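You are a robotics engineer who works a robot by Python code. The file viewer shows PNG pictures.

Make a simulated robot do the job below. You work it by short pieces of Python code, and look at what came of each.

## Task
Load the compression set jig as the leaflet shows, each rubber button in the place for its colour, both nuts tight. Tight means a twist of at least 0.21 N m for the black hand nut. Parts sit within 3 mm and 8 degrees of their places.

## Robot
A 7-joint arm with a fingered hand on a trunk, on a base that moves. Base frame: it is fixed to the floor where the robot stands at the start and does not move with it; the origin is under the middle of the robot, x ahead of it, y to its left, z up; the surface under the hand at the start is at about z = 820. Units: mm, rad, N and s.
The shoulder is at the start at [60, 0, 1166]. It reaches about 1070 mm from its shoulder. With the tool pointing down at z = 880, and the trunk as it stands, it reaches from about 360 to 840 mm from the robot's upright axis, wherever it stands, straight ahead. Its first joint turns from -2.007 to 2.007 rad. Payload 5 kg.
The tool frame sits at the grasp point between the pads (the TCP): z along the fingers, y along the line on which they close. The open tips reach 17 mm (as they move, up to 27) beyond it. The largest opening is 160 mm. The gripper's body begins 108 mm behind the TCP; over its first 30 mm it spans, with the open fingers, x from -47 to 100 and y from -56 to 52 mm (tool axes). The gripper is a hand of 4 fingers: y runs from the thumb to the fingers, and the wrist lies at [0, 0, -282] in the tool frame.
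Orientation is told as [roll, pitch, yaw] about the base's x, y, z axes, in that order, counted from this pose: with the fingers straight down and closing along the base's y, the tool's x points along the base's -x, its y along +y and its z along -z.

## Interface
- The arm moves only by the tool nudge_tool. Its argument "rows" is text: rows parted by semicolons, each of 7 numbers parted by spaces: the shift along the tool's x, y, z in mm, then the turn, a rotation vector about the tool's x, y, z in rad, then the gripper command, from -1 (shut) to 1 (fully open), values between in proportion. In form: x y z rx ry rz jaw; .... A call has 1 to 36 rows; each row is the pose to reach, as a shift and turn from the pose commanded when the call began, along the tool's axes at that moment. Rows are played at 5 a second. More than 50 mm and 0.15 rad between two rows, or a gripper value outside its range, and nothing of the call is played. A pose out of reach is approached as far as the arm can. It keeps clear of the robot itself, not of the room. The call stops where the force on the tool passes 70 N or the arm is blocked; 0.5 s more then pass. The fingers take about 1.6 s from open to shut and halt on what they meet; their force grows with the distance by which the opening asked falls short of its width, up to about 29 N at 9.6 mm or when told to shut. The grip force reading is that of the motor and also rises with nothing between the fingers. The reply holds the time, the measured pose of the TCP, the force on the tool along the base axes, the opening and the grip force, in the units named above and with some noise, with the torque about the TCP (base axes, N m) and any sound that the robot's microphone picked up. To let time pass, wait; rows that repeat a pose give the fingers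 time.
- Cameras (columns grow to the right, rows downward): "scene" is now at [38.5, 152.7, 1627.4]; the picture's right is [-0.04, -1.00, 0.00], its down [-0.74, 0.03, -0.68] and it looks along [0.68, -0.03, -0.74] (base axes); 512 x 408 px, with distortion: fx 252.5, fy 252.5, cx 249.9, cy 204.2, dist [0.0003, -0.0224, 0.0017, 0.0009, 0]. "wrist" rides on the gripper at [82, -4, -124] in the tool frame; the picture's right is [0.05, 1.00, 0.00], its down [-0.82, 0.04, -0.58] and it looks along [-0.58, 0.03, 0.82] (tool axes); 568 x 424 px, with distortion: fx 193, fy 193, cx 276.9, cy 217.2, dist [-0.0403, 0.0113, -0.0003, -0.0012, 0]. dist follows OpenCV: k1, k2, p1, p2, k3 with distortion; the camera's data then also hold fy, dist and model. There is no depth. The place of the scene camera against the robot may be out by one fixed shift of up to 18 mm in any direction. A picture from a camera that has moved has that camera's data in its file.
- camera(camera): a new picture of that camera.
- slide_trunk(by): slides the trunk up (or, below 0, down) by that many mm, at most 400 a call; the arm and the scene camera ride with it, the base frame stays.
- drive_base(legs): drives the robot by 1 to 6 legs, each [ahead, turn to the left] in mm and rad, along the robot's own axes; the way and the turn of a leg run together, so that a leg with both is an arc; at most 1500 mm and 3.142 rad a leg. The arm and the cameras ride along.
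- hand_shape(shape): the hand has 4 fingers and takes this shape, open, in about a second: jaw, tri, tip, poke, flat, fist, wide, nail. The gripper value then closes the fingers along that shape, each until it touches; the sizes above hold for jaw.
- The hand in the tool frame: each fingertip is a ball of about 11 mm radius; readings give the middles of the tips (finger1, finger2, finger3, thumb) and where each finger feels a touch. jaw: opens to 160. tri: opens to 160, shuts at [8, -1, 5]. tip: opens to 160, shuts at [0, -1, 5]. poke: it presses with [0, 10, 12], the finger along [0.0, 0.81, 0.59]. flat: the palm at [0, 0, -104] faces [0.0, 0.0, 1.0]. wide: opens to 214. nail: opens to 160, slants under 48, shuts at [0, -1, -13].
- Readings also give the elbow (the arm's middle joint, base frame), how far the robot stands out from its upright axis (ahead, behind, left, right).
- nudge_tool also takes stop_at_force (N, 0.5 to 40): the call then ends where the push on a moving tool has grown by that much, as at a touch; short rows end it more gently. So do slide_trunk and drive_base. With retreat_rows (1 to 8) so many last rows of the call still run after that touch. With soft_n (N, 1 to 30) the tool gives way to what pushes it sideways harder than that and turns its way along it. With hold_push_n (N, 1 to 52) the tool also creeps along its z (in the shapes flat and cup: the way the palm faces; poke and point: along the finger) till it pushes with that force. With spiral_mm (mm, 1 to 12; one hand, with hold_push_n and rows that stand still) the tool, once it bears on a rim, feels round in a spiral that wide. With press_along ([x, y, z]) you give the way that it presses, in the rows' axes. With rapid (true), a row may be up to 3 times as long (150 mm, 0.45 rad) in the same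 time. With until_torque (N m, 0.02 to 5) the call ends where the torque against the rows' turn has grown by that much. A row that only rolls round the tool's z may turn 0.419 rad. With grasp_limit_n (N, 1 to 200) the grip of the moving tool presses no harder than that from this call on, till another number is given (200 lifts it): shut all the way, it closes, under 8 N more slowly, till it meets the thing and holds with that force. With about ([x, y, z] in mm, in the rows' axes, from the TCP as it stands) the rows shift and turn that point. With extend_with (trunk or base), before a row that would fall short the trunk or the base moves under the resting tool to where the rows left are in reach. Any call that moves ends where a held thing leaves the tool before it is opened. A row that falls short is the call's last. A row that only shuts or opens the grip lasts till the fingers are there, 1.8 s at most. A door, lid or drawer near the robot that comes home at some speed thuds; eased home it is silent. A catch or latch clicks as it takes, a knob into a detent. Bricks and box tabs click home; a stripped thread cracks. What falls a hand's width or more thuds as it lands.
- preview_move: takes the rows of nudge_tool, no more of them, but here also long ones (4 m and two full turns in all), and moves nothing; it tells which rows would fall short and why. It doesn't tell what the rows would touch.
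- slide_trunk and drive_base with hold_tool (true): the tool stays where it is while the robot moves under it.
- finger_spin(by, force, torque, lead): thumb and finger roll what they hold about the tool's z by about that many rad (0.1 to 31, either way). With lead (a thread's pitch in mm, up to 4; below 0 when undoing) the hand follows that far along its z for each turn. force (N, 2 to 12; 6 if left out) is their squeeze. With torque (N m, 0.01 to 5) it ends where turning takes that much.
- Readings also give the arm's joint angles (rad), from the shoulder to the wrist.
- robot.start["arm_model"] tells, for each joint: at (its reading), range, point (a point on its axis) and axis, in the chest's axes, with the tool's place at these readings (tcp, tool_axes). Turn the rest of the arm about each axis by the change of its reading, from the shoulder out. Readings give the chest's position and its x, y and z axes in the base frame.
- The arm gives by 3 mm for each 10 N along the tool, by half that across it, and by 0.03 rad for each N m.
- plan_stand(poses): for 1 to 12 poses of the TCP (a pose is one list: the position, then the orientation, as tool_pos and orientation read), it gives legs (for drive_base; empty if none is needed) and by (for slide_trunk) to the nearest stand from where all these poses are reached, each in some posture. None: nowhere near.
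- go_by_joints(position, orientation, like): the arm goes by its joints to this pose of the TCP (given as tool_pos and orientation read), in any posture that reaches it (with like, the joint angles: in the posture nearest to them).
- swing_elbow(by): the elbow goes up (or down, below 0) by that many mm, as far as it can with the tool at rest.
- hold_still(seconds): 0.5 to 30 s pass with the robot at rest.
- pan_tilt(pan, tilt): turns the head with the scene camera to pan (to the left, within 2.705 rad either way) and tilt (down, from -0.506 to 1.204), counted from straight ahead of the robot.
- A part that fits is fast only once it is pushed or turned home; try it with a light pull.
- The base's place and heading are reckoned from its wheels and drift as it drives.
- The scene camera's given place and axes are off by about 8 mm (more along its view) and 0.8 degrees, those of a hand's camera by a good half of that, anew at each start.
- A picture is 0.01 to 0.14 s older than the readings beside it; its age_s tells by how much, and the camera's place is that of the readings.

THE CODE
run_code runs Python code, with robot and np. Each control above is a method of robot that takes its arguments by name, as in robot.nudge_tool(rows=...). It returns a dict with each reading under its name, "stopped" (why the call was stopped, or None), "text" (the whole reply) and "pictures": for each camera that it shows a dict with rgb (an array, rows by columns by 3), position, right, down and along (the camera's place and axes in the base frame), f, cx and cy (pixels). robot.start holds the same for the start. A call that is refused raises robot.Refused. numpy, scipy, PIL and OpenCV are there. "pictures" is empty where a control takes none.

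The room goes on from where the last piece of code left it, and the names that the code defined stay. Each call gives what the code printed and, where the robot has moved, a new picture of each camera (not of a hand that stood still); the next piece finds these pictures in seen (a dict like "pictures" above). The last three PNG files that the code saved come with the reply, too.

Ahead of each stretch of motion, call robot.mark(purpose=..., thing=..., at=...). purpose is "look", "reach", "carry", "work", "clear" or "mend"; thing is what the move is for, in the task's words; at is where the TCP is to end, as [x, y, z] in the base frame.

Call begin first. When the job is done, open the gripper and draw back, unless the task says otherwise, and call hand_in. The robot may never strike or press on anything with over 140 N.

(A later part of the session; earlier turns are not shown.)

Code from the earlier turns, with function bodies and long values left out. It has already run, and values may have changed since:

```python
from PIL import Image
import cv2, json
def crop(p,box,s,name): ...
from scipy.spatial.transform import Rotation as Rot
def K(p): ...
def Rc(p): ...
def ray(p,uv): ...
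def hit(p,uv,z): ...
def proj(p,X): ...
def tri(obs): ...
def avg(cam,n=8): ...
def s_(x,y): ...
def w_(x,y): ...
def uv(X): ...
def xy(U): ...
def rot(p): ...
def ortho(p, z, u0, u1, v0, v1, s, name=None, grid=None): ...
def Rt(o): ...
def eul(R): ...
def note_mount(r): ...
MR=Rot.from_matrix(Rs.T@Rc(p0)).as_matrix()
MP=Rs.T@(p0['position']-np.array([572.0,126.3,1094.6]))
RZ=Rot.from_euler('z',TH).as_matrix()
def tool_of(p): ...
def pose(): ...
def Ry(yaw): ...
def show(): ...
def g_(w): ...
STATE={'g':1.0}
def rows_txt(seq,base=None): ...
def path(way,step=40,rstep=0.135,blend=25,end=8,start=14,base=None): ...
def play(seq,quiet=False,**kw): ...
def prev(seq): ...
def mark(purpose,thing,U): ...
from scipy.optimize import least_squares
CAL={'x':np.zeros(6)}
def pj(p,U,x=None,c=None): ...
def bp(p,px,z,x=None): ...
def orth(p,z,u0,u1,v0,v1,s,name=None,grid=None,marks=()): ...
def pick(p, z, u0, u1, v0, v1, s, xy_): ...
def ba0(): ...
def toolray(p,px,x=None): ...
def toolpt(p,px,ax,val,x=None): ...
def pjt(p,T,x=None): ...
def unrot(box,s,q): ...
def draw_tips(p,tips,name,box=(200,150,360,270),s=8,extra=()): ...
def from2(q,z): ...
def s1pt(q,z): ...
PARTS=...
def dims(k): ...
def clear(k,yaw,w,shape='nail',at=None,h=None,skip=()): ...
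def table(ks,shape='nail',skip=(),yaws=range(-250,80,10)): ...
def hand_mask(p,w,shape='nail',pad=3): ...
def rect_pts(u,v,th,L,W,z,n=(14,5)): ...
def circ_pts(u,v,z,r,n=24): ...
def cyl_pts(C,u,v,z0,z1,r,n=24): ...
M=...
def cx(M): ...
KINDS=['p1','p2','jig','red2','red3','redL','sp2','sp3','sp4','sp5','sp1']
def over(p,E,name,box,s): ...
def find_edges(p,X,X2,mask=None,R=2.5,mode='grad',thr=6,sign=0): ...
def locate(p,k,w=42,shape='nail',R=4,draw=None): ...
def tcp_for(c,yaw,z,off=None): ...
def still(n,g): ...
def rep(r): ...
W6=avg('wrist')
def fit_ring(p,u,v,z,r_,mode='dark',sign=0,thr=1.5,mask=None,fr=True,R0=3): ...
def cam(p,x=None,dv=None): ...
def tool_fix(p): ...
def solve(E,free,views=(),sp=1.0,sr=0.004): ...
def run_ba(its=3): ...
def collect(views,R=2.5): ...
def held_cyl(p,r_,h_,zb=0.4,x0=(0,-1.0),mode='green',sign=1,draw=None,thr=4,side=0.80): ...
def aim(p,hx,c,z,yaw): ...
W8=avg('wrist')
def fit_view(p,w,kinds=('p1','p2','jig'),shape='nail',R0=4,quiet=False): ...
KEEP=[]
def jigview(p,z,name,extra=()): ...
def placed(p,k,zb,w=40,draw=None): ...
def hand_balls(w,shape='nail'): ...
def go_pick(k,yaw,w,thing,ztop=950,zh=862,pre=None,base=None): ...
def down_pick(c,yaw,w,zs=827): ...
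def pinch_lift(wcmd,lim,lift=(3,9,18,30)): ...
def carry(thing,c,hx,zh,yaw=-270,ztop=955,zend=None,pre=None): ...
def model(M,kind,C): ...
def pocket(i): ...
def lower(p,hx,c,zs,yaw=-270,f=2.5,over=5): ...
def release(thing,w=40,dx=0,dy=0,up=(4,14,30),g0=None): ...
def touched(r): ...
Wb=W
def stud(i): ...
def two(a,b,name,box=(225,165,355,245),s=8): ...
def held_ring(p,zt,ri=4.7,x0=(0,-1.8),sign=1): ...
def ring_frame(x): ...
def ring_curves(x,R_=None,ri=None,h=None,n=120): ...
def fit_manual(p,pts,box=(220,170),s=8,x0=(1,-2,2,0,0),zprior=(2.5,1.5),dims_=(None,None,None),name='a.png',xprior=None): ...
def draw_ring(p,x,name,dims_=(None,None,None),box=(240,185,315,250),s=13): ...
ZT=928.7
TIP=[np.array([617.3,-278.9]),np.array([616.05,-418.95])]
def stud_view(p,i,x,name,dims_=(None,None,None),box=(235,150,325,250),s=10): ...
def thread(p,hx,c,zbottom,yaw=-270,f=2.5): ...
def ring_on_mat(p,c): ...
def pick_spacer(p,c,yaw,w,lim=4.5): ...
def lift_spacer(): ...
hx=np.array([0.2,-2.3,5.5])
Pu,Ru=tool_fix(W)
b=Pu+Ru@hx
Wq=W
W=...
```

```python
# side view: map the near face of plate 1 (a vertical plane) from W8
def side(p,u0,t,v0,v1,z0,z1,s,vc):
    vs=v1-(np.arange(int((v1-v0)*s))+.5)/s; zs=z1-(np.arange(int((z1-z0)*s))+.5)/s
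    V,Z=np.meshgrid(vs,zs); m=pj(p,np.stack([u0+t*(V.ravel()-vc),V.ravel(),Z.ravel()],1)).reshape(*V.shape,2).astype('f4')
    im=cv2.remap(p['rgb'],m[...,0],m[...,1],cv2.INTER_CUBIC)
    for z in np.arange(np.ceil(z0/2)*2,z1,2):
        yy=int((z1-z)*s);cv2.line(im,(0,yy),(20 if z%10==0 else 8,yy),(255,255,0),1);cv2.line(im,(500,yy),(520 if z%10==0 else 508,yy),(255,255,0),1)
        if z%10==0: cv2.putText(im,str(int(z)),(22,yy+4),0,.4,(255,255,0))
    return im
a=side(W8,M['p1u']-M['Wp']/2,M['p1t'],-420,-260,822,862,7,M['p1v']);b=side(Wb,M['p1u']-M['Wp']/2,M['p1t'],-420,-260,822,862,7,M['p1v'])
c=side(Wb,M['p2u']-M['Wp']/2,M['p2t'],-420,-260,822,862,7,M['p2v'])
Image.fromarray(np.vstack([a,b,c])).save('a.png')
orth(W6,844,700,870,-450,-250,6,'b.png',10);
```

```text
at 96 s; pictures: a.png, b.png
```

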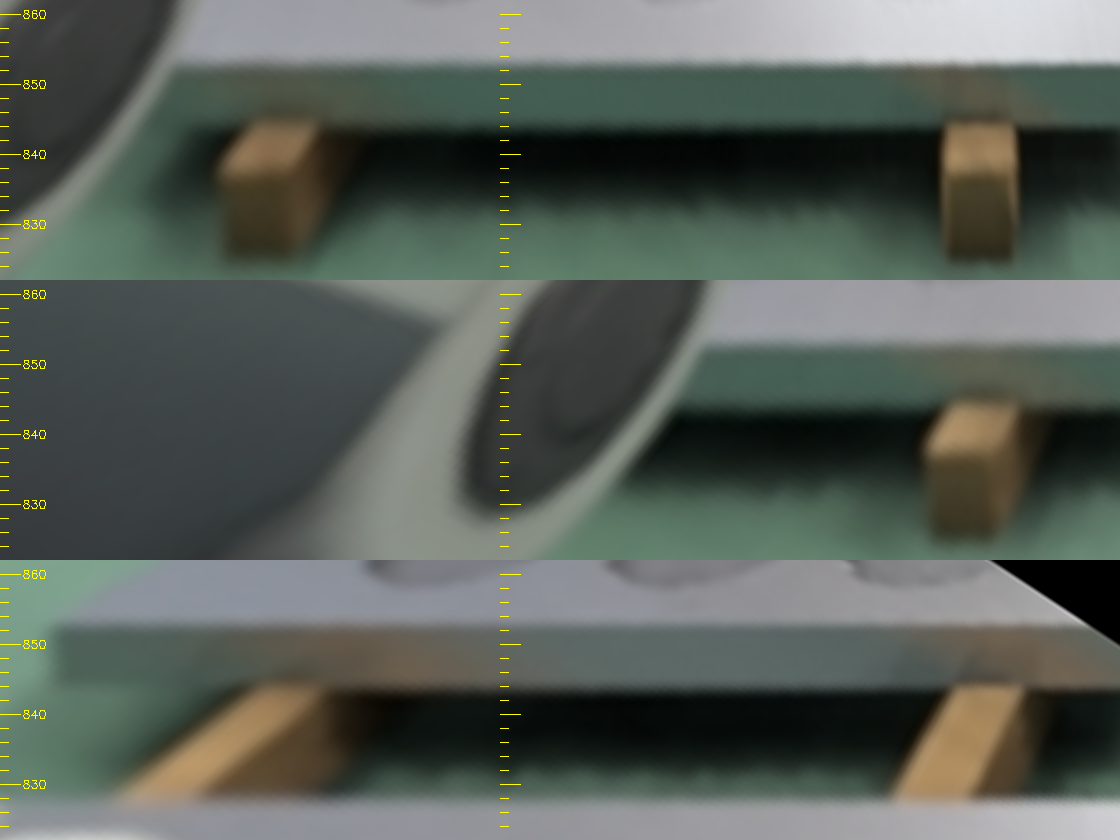

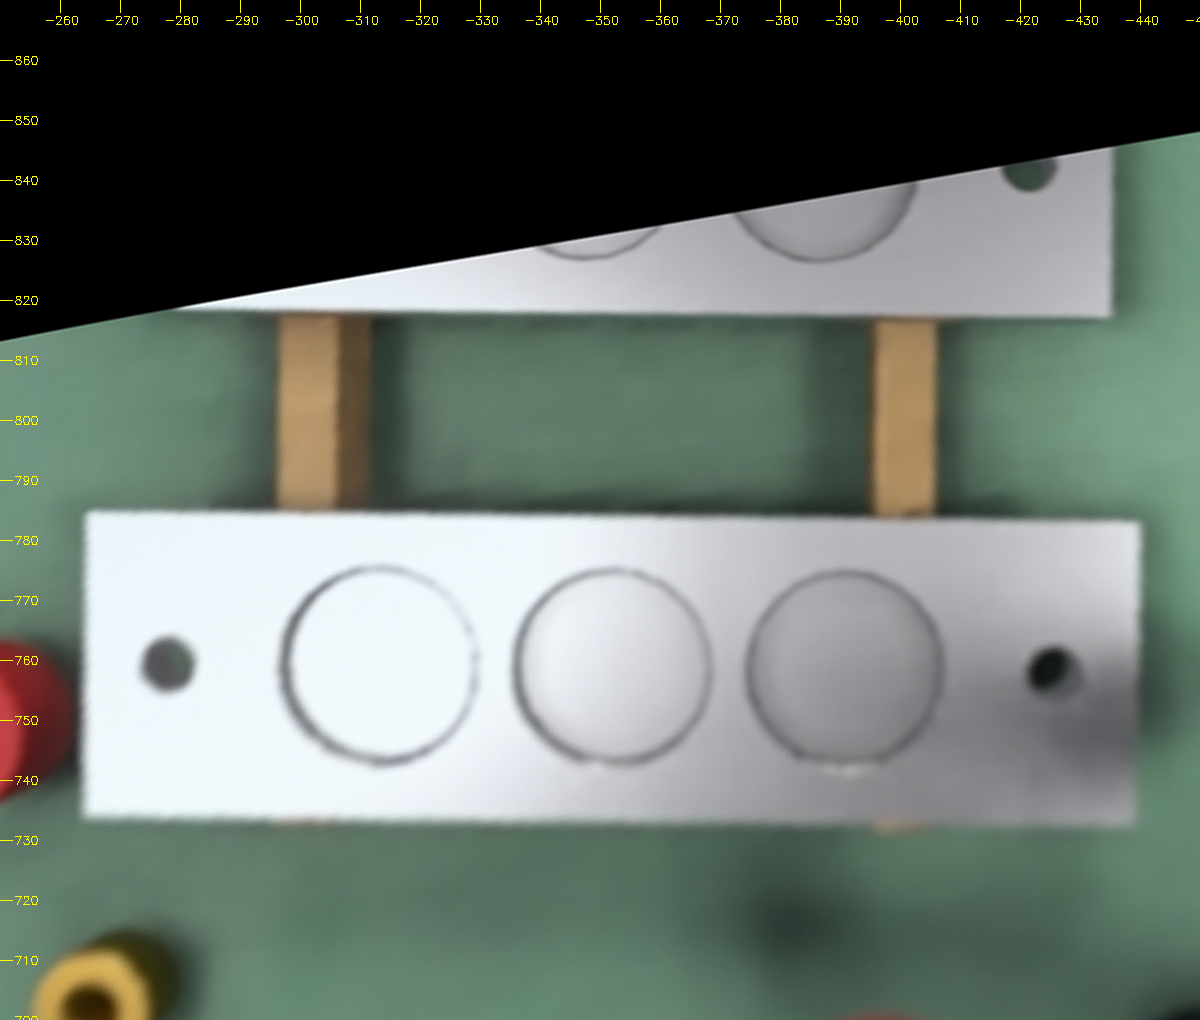

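```python
mark('reach','grey plate',(760,-352.5,858))
r=rep(robot.hand_shape(shape='jaw'));STATE['g']=1.0
P=uv(pose()[0]);Y1=-270-np.degrees(M['p1t'])
t=np.array([759.5,-352.5,890.])
seq=path([((P[0],P[1],968),Ry(-270),120),((t[0]-10,t[1],968),Ry(Y1),62),((t[0],t[1],940),Ry(Y1),58),(t,Ry(Y1),58)],blend=12,step=32)
print([(uv(s[0]).round(0).tolist(),round((s[2]+1)*80)) for s in seq])
r=play(seq)
W=avg('wrist');KEEP.append(W)
crop(rot(W),(100,60,470,424),3,'a.png')
```

```text
t 97.2 stopped None F [-0.2, 0.5, 0.4] T [0.04, 0.0, 0.0] open 158.5 ff 0.0
  tips [[29.9, 91.4, 6.0], [-0.2, 85.3, 7.6], [-30.1, 92.4, 6.0], [-0.3, -90.3, 4.7]]
TCP uvz [ 614.26 -277.95  946.85] rpy deg [ 0.07 -0.05 90.2 ]
[([615.0, -278.0, 960.0], 135), ([632.0, -288.0, 968.0], 113), ([660.0, -303.0, 968.0], 101), ([688.0, -318.0, 968.0], 89), ([715.0, -334.0, 968.0], 77), ([743.0, -349.0, 967.0], 65), ([757.0, -353.0, 945.0], 59), ([760.0, -353.0, 913.0], 58), ([760.0, -353.0, 892.0], 58), ([760.0, -352.0, 890.0], 58)]
rows 10 t 99.8 stopped None F [0.1, 0.0, -0.2] T [0.02, -0.03, 0.01] open 59.4 ff 0.1
  tips [[30.1, 38.6, 6.2], [-0.3, 38.5, 6.8], [-30.3, 38.7, 7.1], [-0.6, -43.7, 4.5]] q [-0.672, 0.771, -0.827, 1.936, 0.55, 0.93, 2.29]
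  > joints allow a turn about the tool's z of: [1.571, -6.283]
TCP uvz [ 760.24 -353.42  890.7 ] rpy deg [-0.02 -0.02 89.2 ]
at 100 s; pictures: scene, wrist, a.png
```

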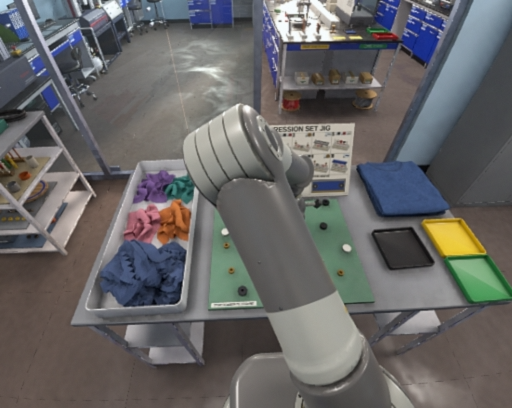

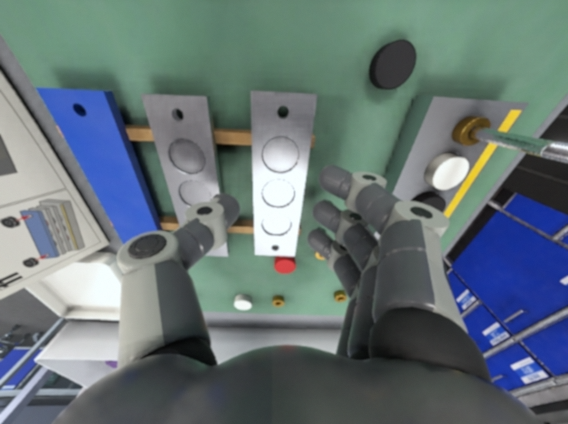

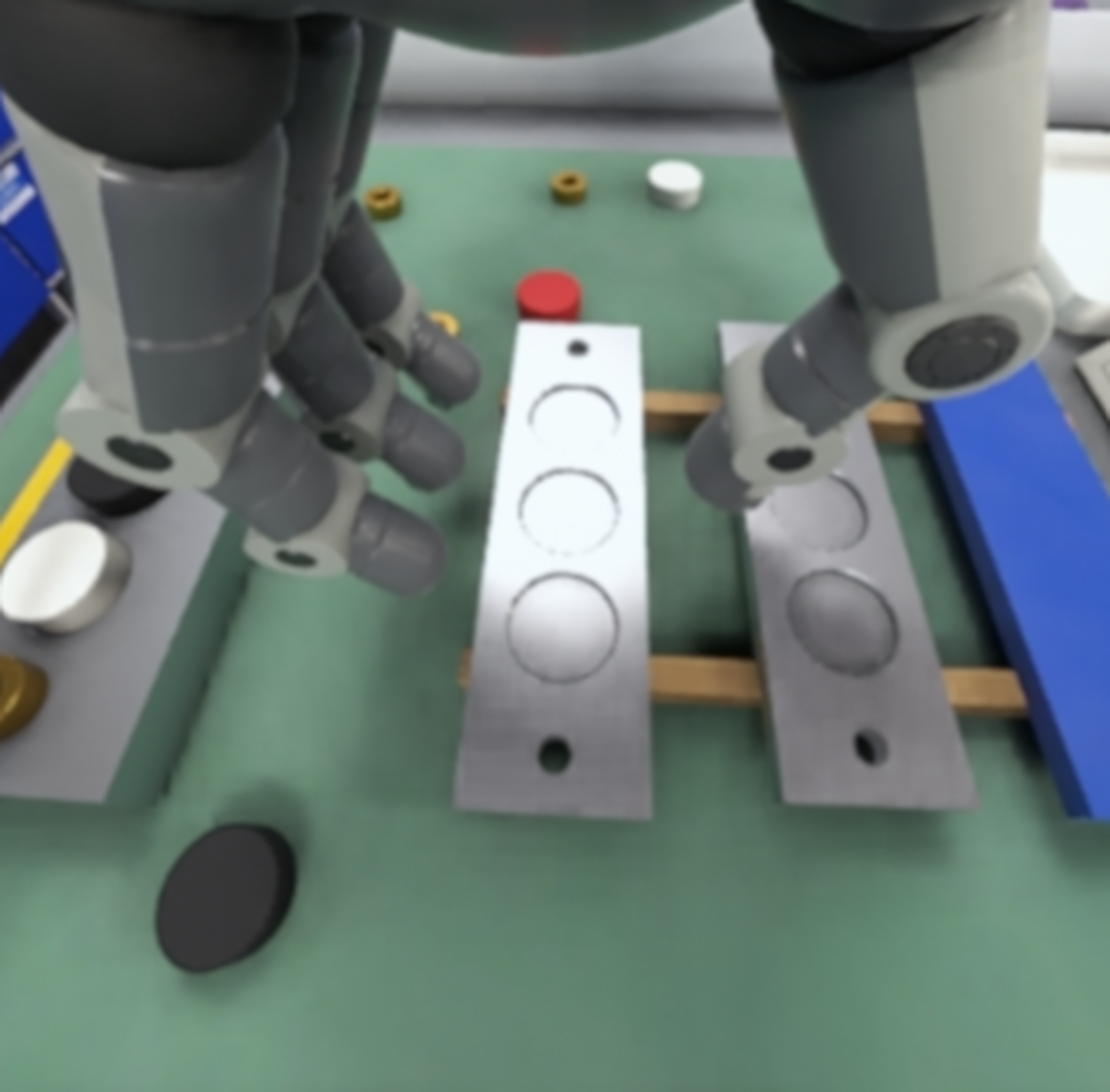

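```python
print('thumb joint',toolpt(W,unrot((100,60),3,(790,460)),0,13),'finger1 joint',toolpt(W,unrot((100,60),3,(295,557)),0,43))
_hm=hand_mask
def hand_mask(p,w,shape='nail',pad=3):
    if shape!='jaw': return _hm(p,w,shape,pad)
    m=np.zeros((424,568),np.uint8); C=MP+MR@CAL['x'][:3];hw=w/2+11.5;B=[]
    def seg(a,b,r0,r1,n=5):
        for t in np.linspace(0,1,n): B.append([*(np.array(a)*(1-t)+np.array(b)*t),r0*(1-t)+r1*t])
    for x,s in((30,1),(0,1),(-30,1),(0,-1)):
        seg((x,s*hw-2.5,6),(x,s*(hw+15)-1,-17),11,15,4);seg((x,s*(hw+15)-1,-17),(x,s*(hw*.3+62),-52),15,19);seg((x,s*(hw*.3+62),-52),(x,s*45,-105),18,20)
    for b in np.array(B):
        t=b[:3];d=(t-C)/np.linalg.norm(t-C);a=np.cross(d,[0,0,1.]);a/=np.linalg.norm(a);c=np.cross(d,a)
        ph=np.linspace(0,6.28,16)[:,None]; q=pjt(p,t+(b[3]+pad-1)*(a*np.cos(ph)+c*np.sin(ph)))
        if np.all(np.abs(q)<2000): cv2.fillConvexPoly(m,q.astype(np.int32),1)
    m[340:]=1;m[:4]=1;m[:,:4]=1;m[:,-4:]=1
    return m
E=fit_view(W,59,shape='jaw');Wp1=W
over(W,E,'a.png',(100,60,530,290),3)
Pu,Ru=tool_fix(W);print(Pu,np.degrees(eul(Ru)))
```

```text
thumb joint [ 13.   -51.14 -15.08] finger1 joint [ 43.    53.16 -16.39]
view [-0.04 -0.77 -0.33] [ 0.01 -0.37 -0.06] [('p1', 37, 0.16), ('p2', 25, 0.33), ('jig', 10, 0.24)]
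[ 760.2  -354.2   890.36] [-0.4  -0.03 89.14]
at 100 s; pictures: a.png
```

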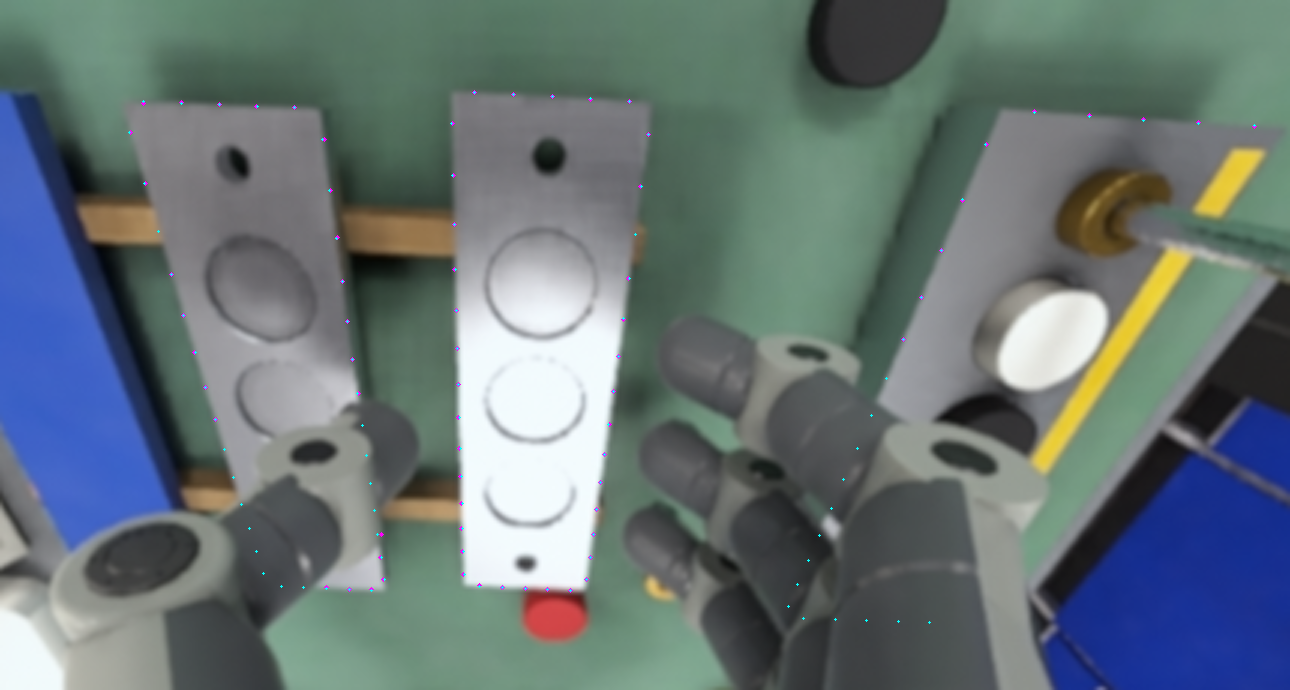

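```python
def rel_seq(p,targets):
    """targets: (uvz in the model frame, R in base axes, g) -> poses in the reported frame of picture p"""
    Pu,Ru=tool_fix(p);P0,Rb=tool_of(p);out=[]
    for U,R,g in targets:
        out.append((P0+Rb@(Ru.T@(np.array(U,float)-Pu)),Rb@Ru.T@RZ.T@R,g))
    return out
g=g_(58)
seq=rel_seq(W,[((758.0,-352.4,z),Ry(Y1),g) for z in(885,878,872,867,862,858,855,853.7)])
r=play(seq,stop_at_force=4)
if not r['stopped']:
    r=rep(robot.nudge_tool(rows=still(1,-1),grasp_limit_n=18));STATE['g']=-1
W=avg('wrist');KEEP.append(W)
crop(rot(W),(130,130,440,390),3.6,'a.png')
```

```text
rows 8 t 101.9 stopped None F [-0.2, 0.2, 0.1] T [0.0, 0.01, 0.0] open 58.2 ff 0.1
  tips [[30.1, 38.6, 6.2], [0.6, 40.4, 5.5], [-29.9, 39.4, 6.2], [0.0, -40.9, 4.1]] q [-0.637, 0.831, -0.771, 1.934, 0.625, 0.874, 2.262]
  > joints allow a turn about the tool's z of: [1.396, -6.283]
TCP uvz [ 755.74 -351.82  854.89] rpy deg [ 0.38  0.08 89.73]
t 103.2 stopped None F [0.2, -0.2, 0.3] T [-0.01, 0.13, -0.01] open 45.5 ff 18.1
  tips [[30.0, 30.3, 5.3], [0.5, 28.9, 6.0], [-30.3, 29.6, 6.1], [0.1, -36.2, 2.7]]
  > mean force: [-0.02, 0.25, 0.19]
  > touch: [[29.7, 20.9, 5.8], [-0.5, 21.9, 5.7], [-30.2, 20.8, 5.1], [0.0, -27.2, 2.6]]
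TCP uvz [ 755.82 -351.77  854.5 ] rpy deg [ 0.4   0.08 89.74]
at 103 s; pictures: scene, wrist, a.png
```

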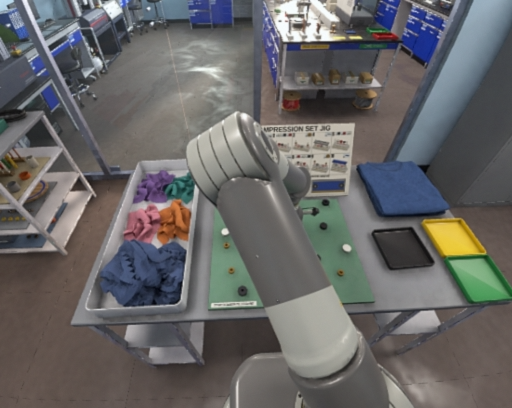

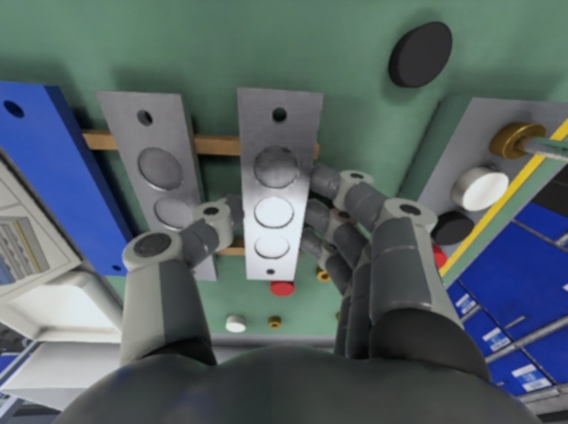

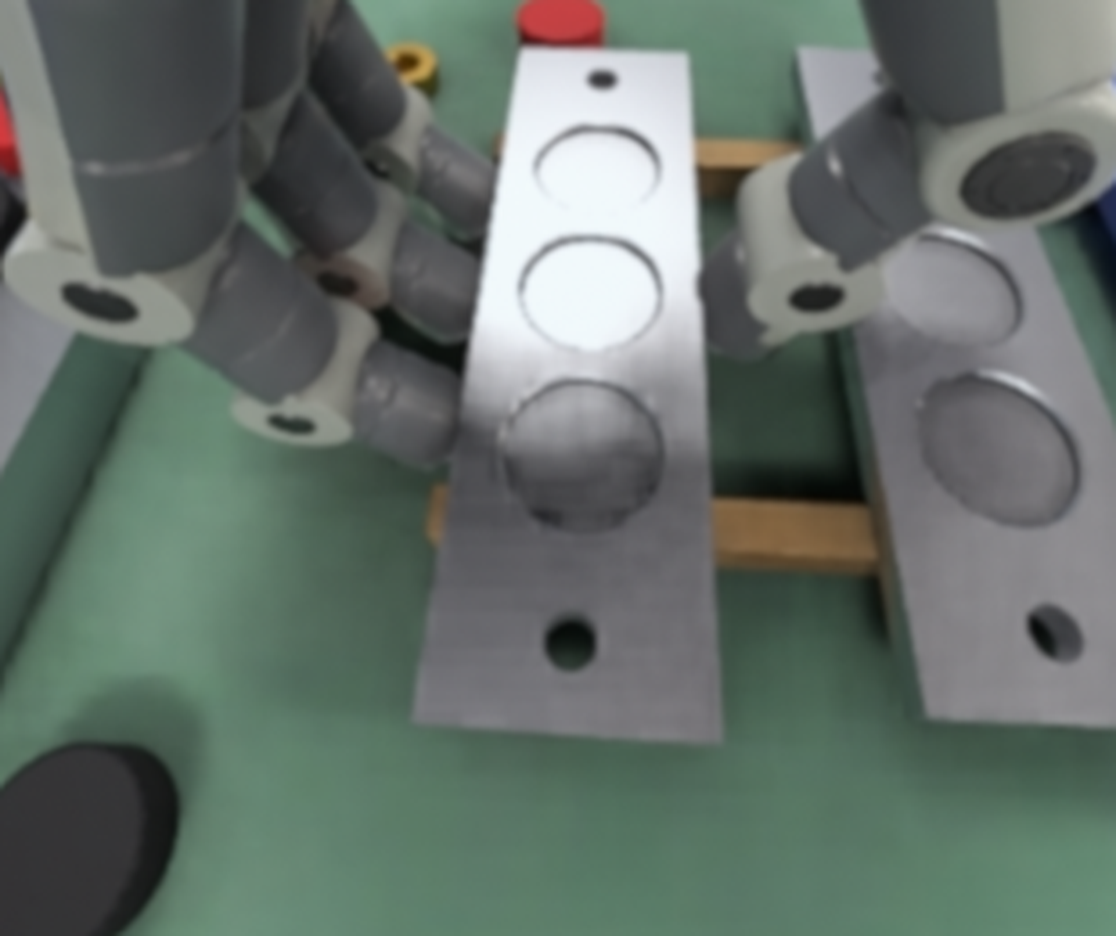

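```python
def plate_pts(x,L=None,Wd=None,holes=True):
    L=L or M['Lp'];Wd=Wd or M['Wp'];X=[];N=[];T=[];kind=[]
    for s in(1,-1):
        for t in np.linspace(-.47,.47,24): X.append([t*L,s*Wd/2,0]);N.append([0,s,0]);T.append([1,0,0]);kind.append(0)
        for t in np.linspace(-.4,.4,8): X.append([s*L/2,t*Wd,0]);N.append([s,0,0]);T.append([0,1,0]);kind.append(0)
        a,b,c=circ_pts(s*HP/2,0,0,RH,16);X+=list(a);N+=list(b);T+=list(c);kind+=[1]*16
    Q=Rot.from_rotvec(x[3:6]).as_matrix()
    return np.array(X)@Q.T+x[:3],np.array(N)@Q.T,np.array(T)@Q.T,np.array(kind)
HP=140.0;RH=4.25
def held_plate(p,x0,name=None,mode='grad',w=46,R0=4,zsd=1.5,use_holes=True):
    Pu,Ru=tool_fix(p);x=np.array(x0,float);mk=hand_mask(p,w,'jaw',0)
    for it in range(4):
        X,N,T,kd=plate_pts(x);Xw=X@Ru.T+Pu;Nw=N@Ru.T;Tw=T@Ru.T
        e=[a for a in find_edges(p,Xw,(Xw+Nw,Xw+Tw),mk,R0 if it<2 else 1.8,mode,6,-1) if kd[a[0]]==0]
        if use_holes: e+=[a for a in find_edges(p,Xw,(Xw+Nw,Xw+Tw),mk,2.5 if it<2 else 1.5,'lum',4,1) if kd[a[0]]==1]
        i=np.array([a[0] for a in e]);q=np.array([a[1] for a in e]);n=np.array([a[2] for a in e])
        def f(y):
            d=((pjt(p,plate_pts(y)[0][i])-q)*n).sum(1)/.3;d=np.sign(d)*np.sqrt(2*(np.sqrt(1+d*d)-1))
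            return np.r_[d,(y[2]-x0[2])/zsd,y[3:5]/.05]
        s=least_squares(f,x,x_scale=[1,1,1,.01,.01,.01]);x=s.x
    print('plate top centre in tool',x[:3],'rot deg',np.degrees(x[3:]),'n',len(i),'rms %.2f'%(np.sqrt((s.fun**2).mean())*.3),'sd',np.sqrt(np.diag(np.linalg.inv(s.jac.T@s.jac)))*[1,1,1,57,57,57])
    if name:
        box=(200,70,360,300);sc=5
        im=cv2.resize(p['rgb'][box[1]:box[3],box[0]:box[2]],None,fx=sc,fy=sc,interpolation=cv2.INTER_CUBIC)
        for a in q: cv2.circle(im,(int((a[0]-box[0]+.5)*sc),int((a[1]-box[1]+.5)*sc)),2,(255,0,255),-1)
        for a in pjt(p,plate_pts(x)[0]): cv2.circle(im,(int((a[0]-box[0]+.5)*sc),int((a[1]-box[1]+.5)*sc)),1,(0,255,255),-1)
        Image.fromarray(im).save(name)
    return x
fit_view(W,46,('p2','jig'),shape='jaw');print(tool_fix(W)[0])
px=held_plate(W,[1,-3,1.3,0,0,0],'a.png')
```

```text
view [ 1.44 -0.24 -0.91] [ 0.07 -0.27 -0.12] [('p2', 22, 0.22), ('jig', 7, 0.14)]
[ 757.26 -352.02  853.59]
plate top centre in tool [ 1.36 -3.49  1.44] rot deg [ 0.16 -0.14  0.35] n 89 rms 0.23 sd [0.05 0.05 0.15 0.5  0.11 0.04]
at 103 s; pictures: a.png
```

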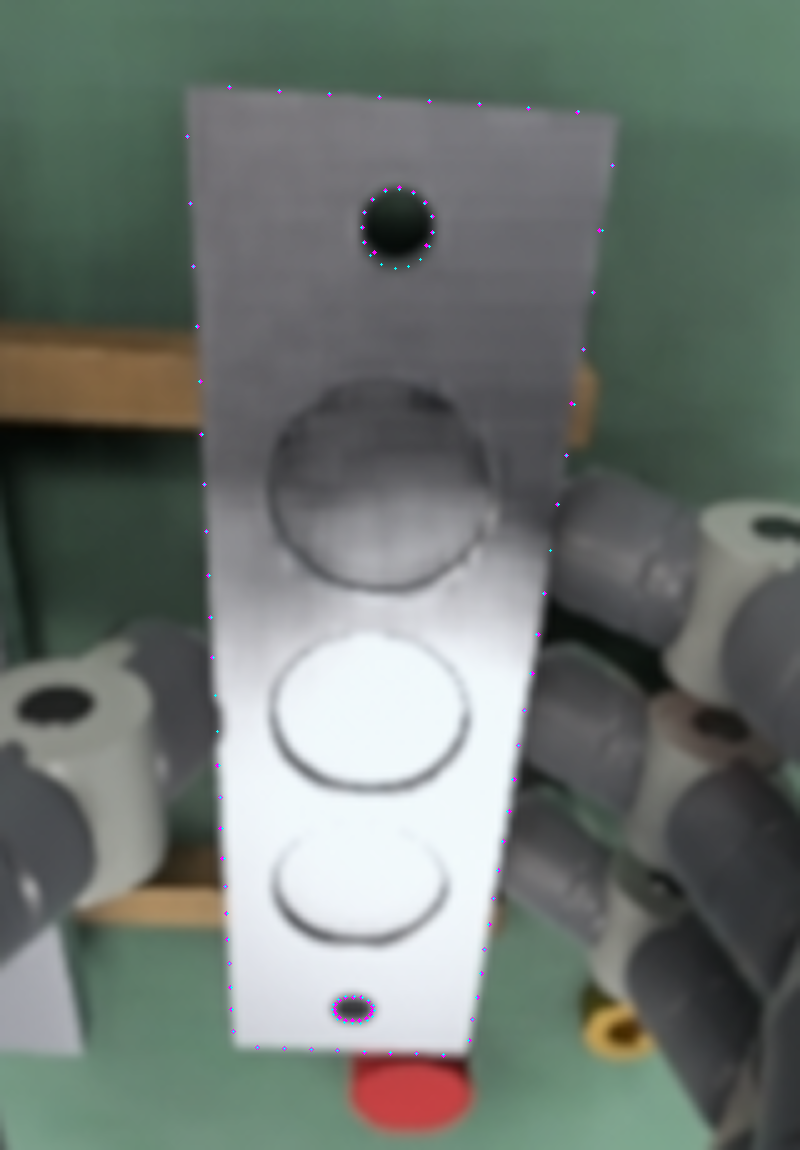

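```python
g=g_(53)
r=rep(robot.nudge_tool(rows='0 0 0 0 0 0 %.3f; 0 -0.8 2.5 0 0 0 %.3f; 0 -0.8 2.5 0 0 0 -1'%(g,g),grasp_limit_n=18))
W=avg('wrist');KEEP.append(W)
px=held_plate(W,[1.3,-2.8,-1,0,0,0])
mark('carry','grey plate',(617,-349,873))
r=rep(robot.nudge_tool(rows='; '.join('0 0 %.1f 0 0 0 -1'%-d for d in(3,10,22,38))))
W=avg('wrist');KEEP.append(W)
px=held_plate(W,px,'a.png')
```

```text
t 105.1 stopped None F [-1.9, -0.9, 2.3] T [-0.07, 0.1, 0.01] open 45.1 ff 12.5
  tips [[29.5, 32.2, 6.6], [0.4, 30.3, 7.2], [-29.3, 30.5, 6.6], [-0.3, -38.8, 4.3]]
  > touch: [-, [-1.2, 27.1, 16.9], [-30.2, 20.0, 6.1], [0.0, -27.8, 3.1]]
TCP uvz [ 755.42 -352.5   851.65] rpy deg [ 0.59  0.05 89.83]
plate top centre in tool [ 0.7  -3.81 -0.56] rot deg [-0.14 -0.17  0.38] n 88 rms 0.24 sd [0.05 0.05 0.15 0.51 0.11 0.04]
t 106.4 stopped None F [0.6, -1.1, -5.1] T [-0.01, 0.05, 0.01] open 42.5 ff 17.9
  tips [[30.1, 28.8, 6.2], [-0.1, 29.3, 7.2], [-30.0, 28.0, 5.9], [0.1, -37.6, 4.6]]
  > touch: [[29.8, 21.9, 5.0], [0.0, 21.3, 5.4], [-30.1, 20.4, 5.0], [-0.2, -26.7, 3.9]]
TCP uvz [ 758.26 -350.8   890.55] rpy deg [ 0.54 -0.02 89.73]
plate top centre in tool [ 0.71 -3.57 -0.98] rot deg [-0.2  -0.35  0.55] n 83 rms 0.30 sd [0.06 0.05 0.19 0.52 0.14 0.04]
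at 106 s; pictures: scene, wrist, a.png
```

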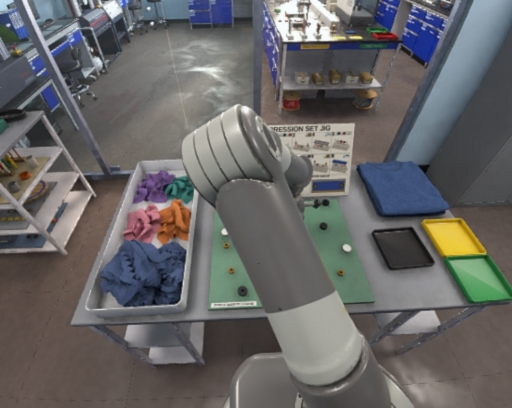

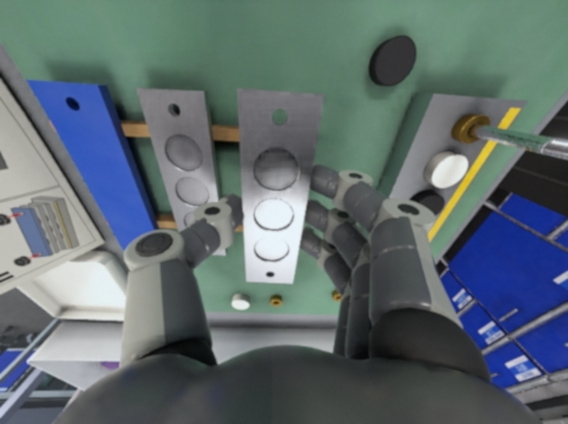

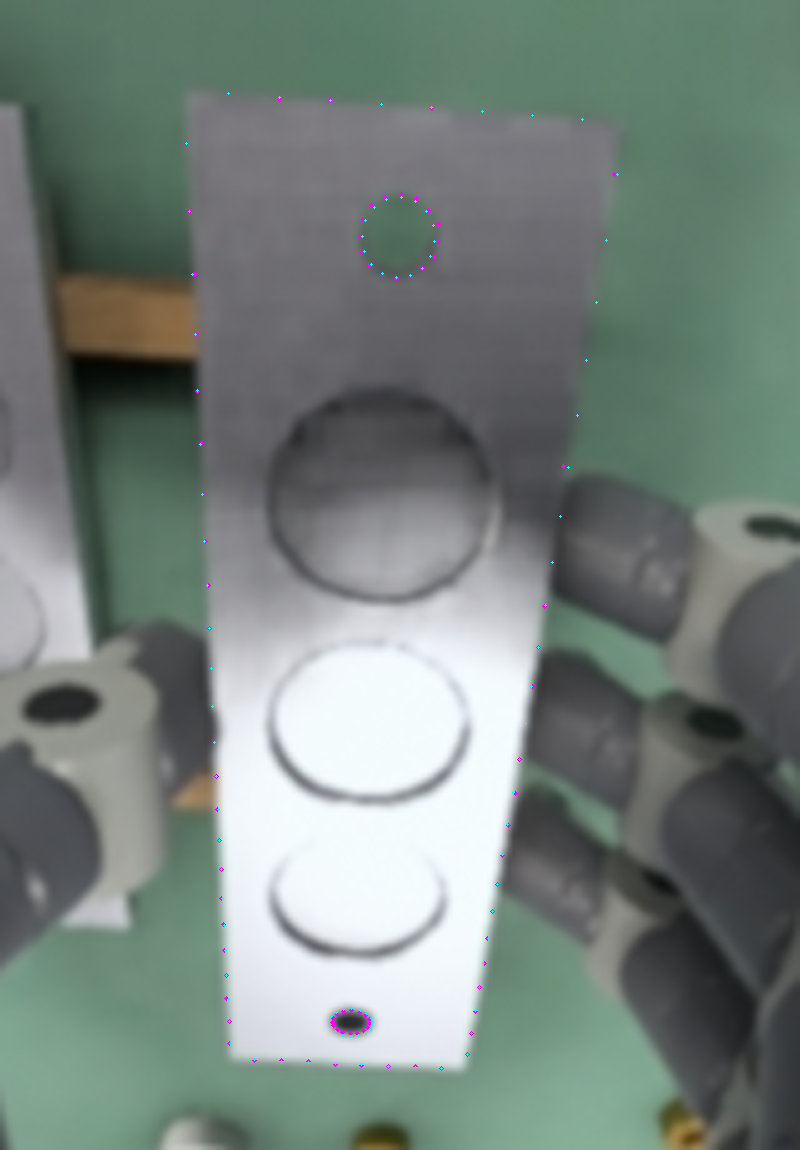

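```python
def plate_goal(px,zbottom,th=9.0,dc=(0,0),dyaw=0):
    c=(TIP[0]+TIP[1])/2+np.array(dc);d=TIP[0]-TIP[1];yaw=-270-np.degrees(np.arctan2(d[0],d[1]))+dyaw
    Q=Rot.from_rotvec(px[3:]*[0,1,1]).as_matrix();R=Ry(yaw)@Q.T
    U=np.array([c[0],c[1],zbottom+th])-RZ.T@R@px[:3]
    return U,R
fit_view(W,46,('p2','jig'),shape='jaw')
Pu,Ru=tool_fix(W);U,R=plate_goal(px,ZT+6)
P0,Rb=tool_of(W)
way=rel_seq(W,[((Pu[0],Pu[1],953),R,-1),((U[0],U[1],953),R,-1),(U,R,-1)])
seq=path([(uv(a),b,None) for a,b,_ in way],blend=12,step=32)
print([uv(s[0]).round(0).tolist() for s in seq])
r=play(seq)
W=avg('wrist');KEEP.append(W)
px=held_plate(W,px,'a.png')
crop(W,(0,0,568,340),2.4,'b.png')
```

```text
view [ 0.92 -0.73 -0.96] [ 0.03 -0.34 -0.11] [('p2', 23, 0.26), ('jig', 10, 0.17)]
[[758.0, -351.0, 904.0], [759.0, -351.0, 932.0], [749.0, -351.0, 954.0], [717.0, -350.0, 954.0], [685.0, -349.0, 954.0], [653.0, -349.0, 955.0], [621.0, -348.0, 954.0], [613.0, -348.0, 945.0]]
rows 8 t 108.3 stopped None F [0.1, 0.8, -5.0] T [-0.02, 0.06, 0.01] open 42.5 ff 18.0
  tips [[30.1, 28.8, 6.2], [-0.1, 29.3, 7.2], [-30.0, 28.0, 5.9], [0.1, -37.6, 4.6]] q [-1.016, 0.405, -1.072, 2.372, 0.387, 0.763, 2.429]
  > touch: [[30.0, 20.5, 5.1], [-0.1, 20.0, 5.1], [-30.3, 19.2, 4.2], [0.3, -27.4, 3.5]]
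  > joints allow a turn about the tool's z of: [1.92, -6.109]
TCP uvz [ 612.15 -346.93  942.6 ] rpy deg [ 0.28  0.42 90.11]
plate top centre in tool [ 0.8  -3.64 -0.97] rot deg [-0.37 -0.63  0.55] n 84 rms 0.24 sd [0.06 0.05 0.15 0.5  0.11 0.04]
at 108 s; pictures: scene, wrist, a.png, b.png
```

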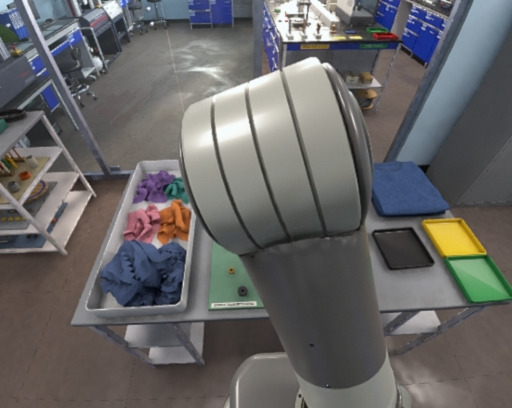

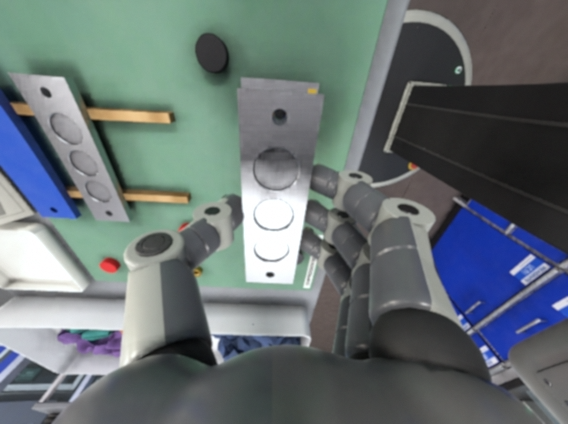

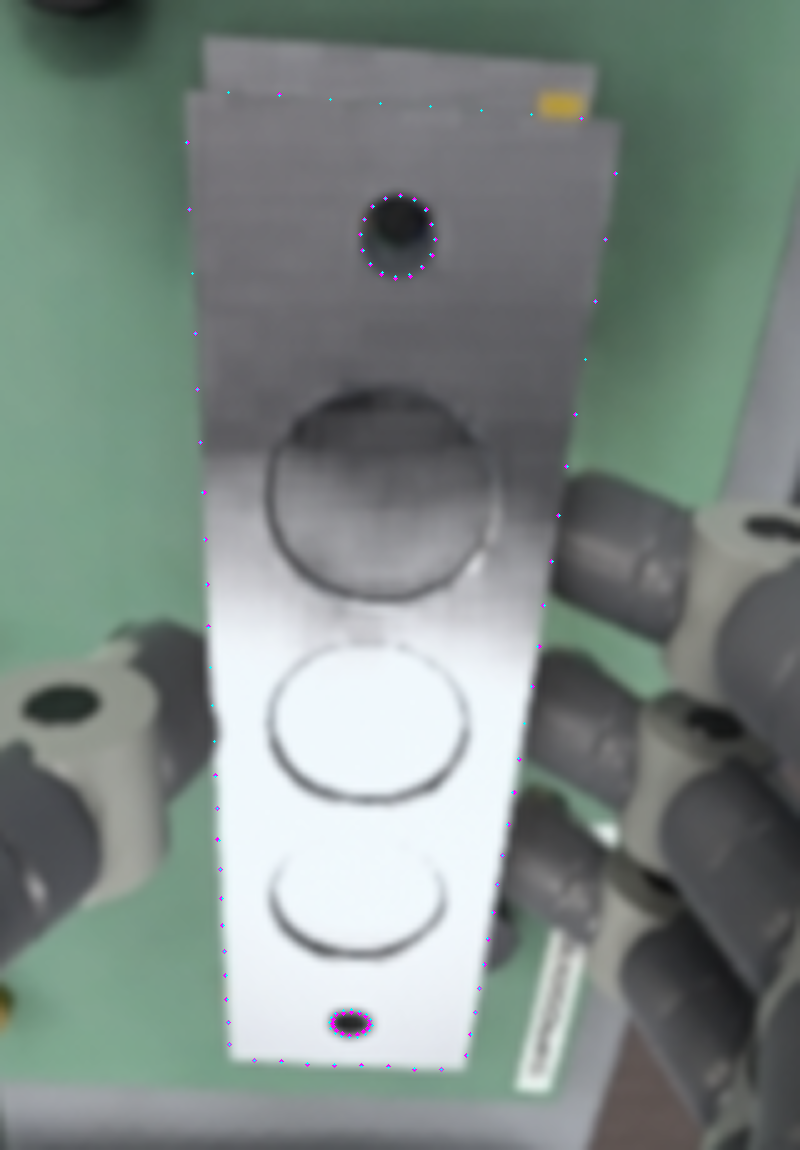

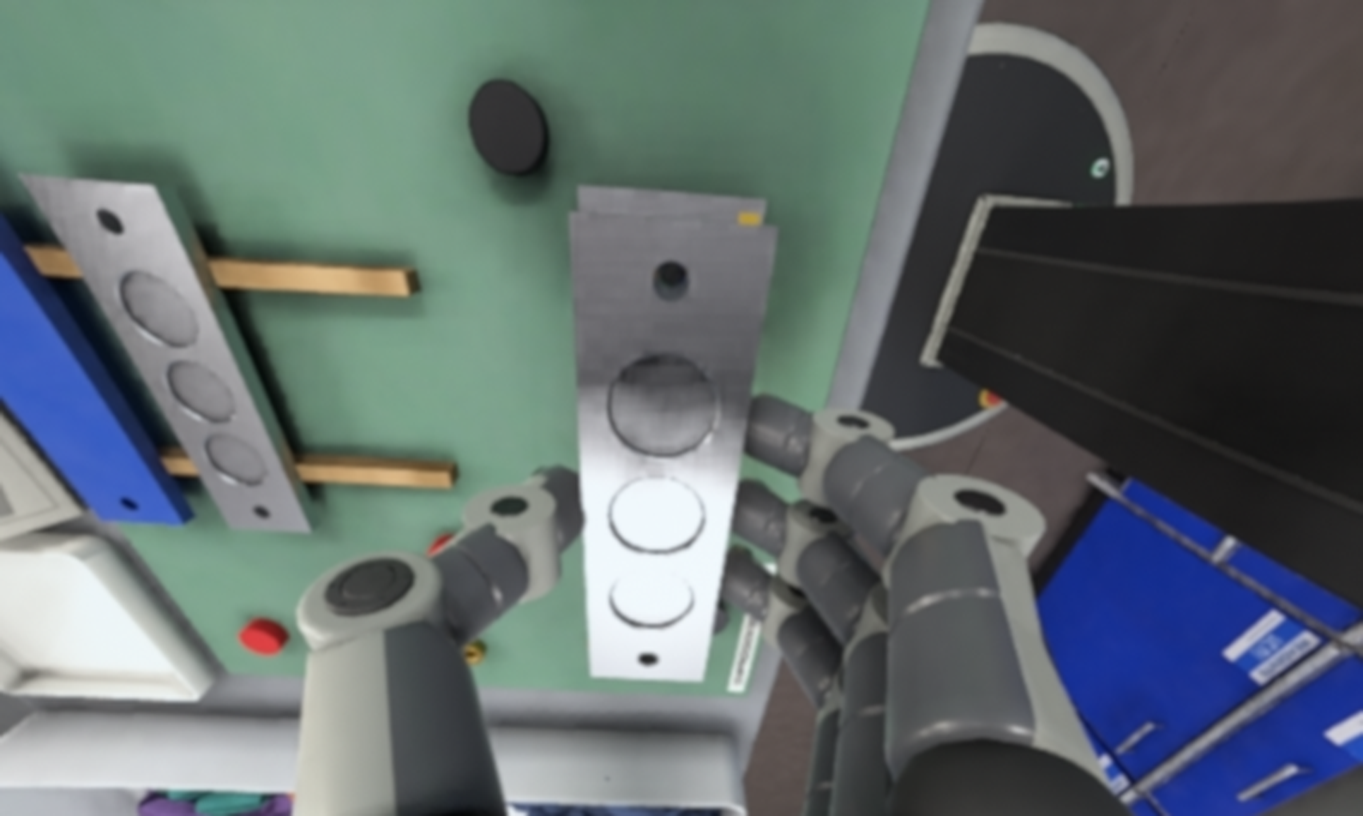

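```python
XM={}
_hm2=hand_mask
def collect(views,R=2.5):
    E=[]
    for p,w,sh,kinds in views:
        mk=hand_mask(p,w,sh);C,_=cam(p)
        if id(p) in XM: mk=mk|XM[id(p)]
        for k in kinds or KINDS:
            X,N,T=model(M,k,C)
            if k in('jig','pb') or k.startswith('top'): e=find_edges(p,X,(X+N,X+T),mk,R,'grad',5)
            elif k in('p1','p2'): e=find_edges(p,X,(X+N,X+T),mk,R,'lum',8,-1)
            elif k.startswith(('blk','nut')): e=find_edges(p,X,(X+N,X+T),mk,R,'green',2.5)
            else: e=find_edges(p,X,(X+N,X+T),mk,R,'green',4)
            if len(e)>3: E.append((p,k,np.array([a[0] for a in e]),np.array([a[1] for a in e]),np.array([a[2] for a in e])))
    return E
def mask_plate(p,px):
    m=np.zeros((424,568),np.uint8);q=pjt(p,plate_pts(px,M['Lp']+5,M['Wp']+4)[0]);cv2.fillConvexPoly(m,cv2.convexHull(q.astype(np.int32)),1);XM[id(p)]=m
mask_plate(W,px)
# blk1 as a landmark, from earlier fitted views
for p in (Wb,Wp1): 
    M['blk1u'],M['blk1v']=PARTS['blk1'];locate(p,'blk1',59)
E=fit_view(W,46,('p2','jig','redL','blk1'),shape='jaw')
def plate_report(p,px,th=9):
    Pu,Ru=tool_fix(p);Q=Rot.from_rotvec(px[3:]).as_matrix();out=[]
    for i,s in((0,-1),(1,1)):
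        h=Pu+Ru@(px[:3]+Q@[s*HP/2,0,th]);print('hole',i,h,'off',h[:2]-TIP[i]);out.append(h)
    return out
plate_report(W,px)
def hole_view(p,px,name):
    box=(258,95,302,137);s=20
    im=cv2.resize(p['rgb'][box[1]:box[3],box[0]:box[2]],None,fx=s,fy=s,interpolation=cv2.INTER_CUBIC)
    im=np.clip((im/255.)**.6*255,0,255).astype(np.uint8)
    def dot(a,c): cv2.circle(im,(int((a[0]-box[0]+.5)*s),int((a[1]-box[1]+.5)*s)),2,c,-1)
    for a in pjt(p,plate_pts(px)[0]): dot(a,(0,255,255))
    for a in pj(p,circ_pts(*TIP[1],ZT,2.6,20)[0]): dot(a,(255,0,0))
    Image.fromarray(im).save(name)
hole_view(W,px,'a.png');over(W,E,'b.png',(0,20,340,290),4)
```

```text
blk1 at 681.0 -456.4 was [680.4, -454.6] n 8 rms 0.42
blk1 at 680.7 -455.9 was [680.4, -454.6] n 24 rms 0.35
view [ 1.4  -1.03  0.21] [ 0.1   0.01 -0.09] [('p2', 33, 0.23), ('jig', 5, 0.18), ('redL', 7, 0.22), ('blk1', 15, 0.63)]
hole 0 [ 617.74 -278.71  935.14] off [0.19 0.59]
hole 1 [ 616.44 -418.7   934.39] off [0.24 0.3 ]
at 108 s; pictures: a.png, b.png
```

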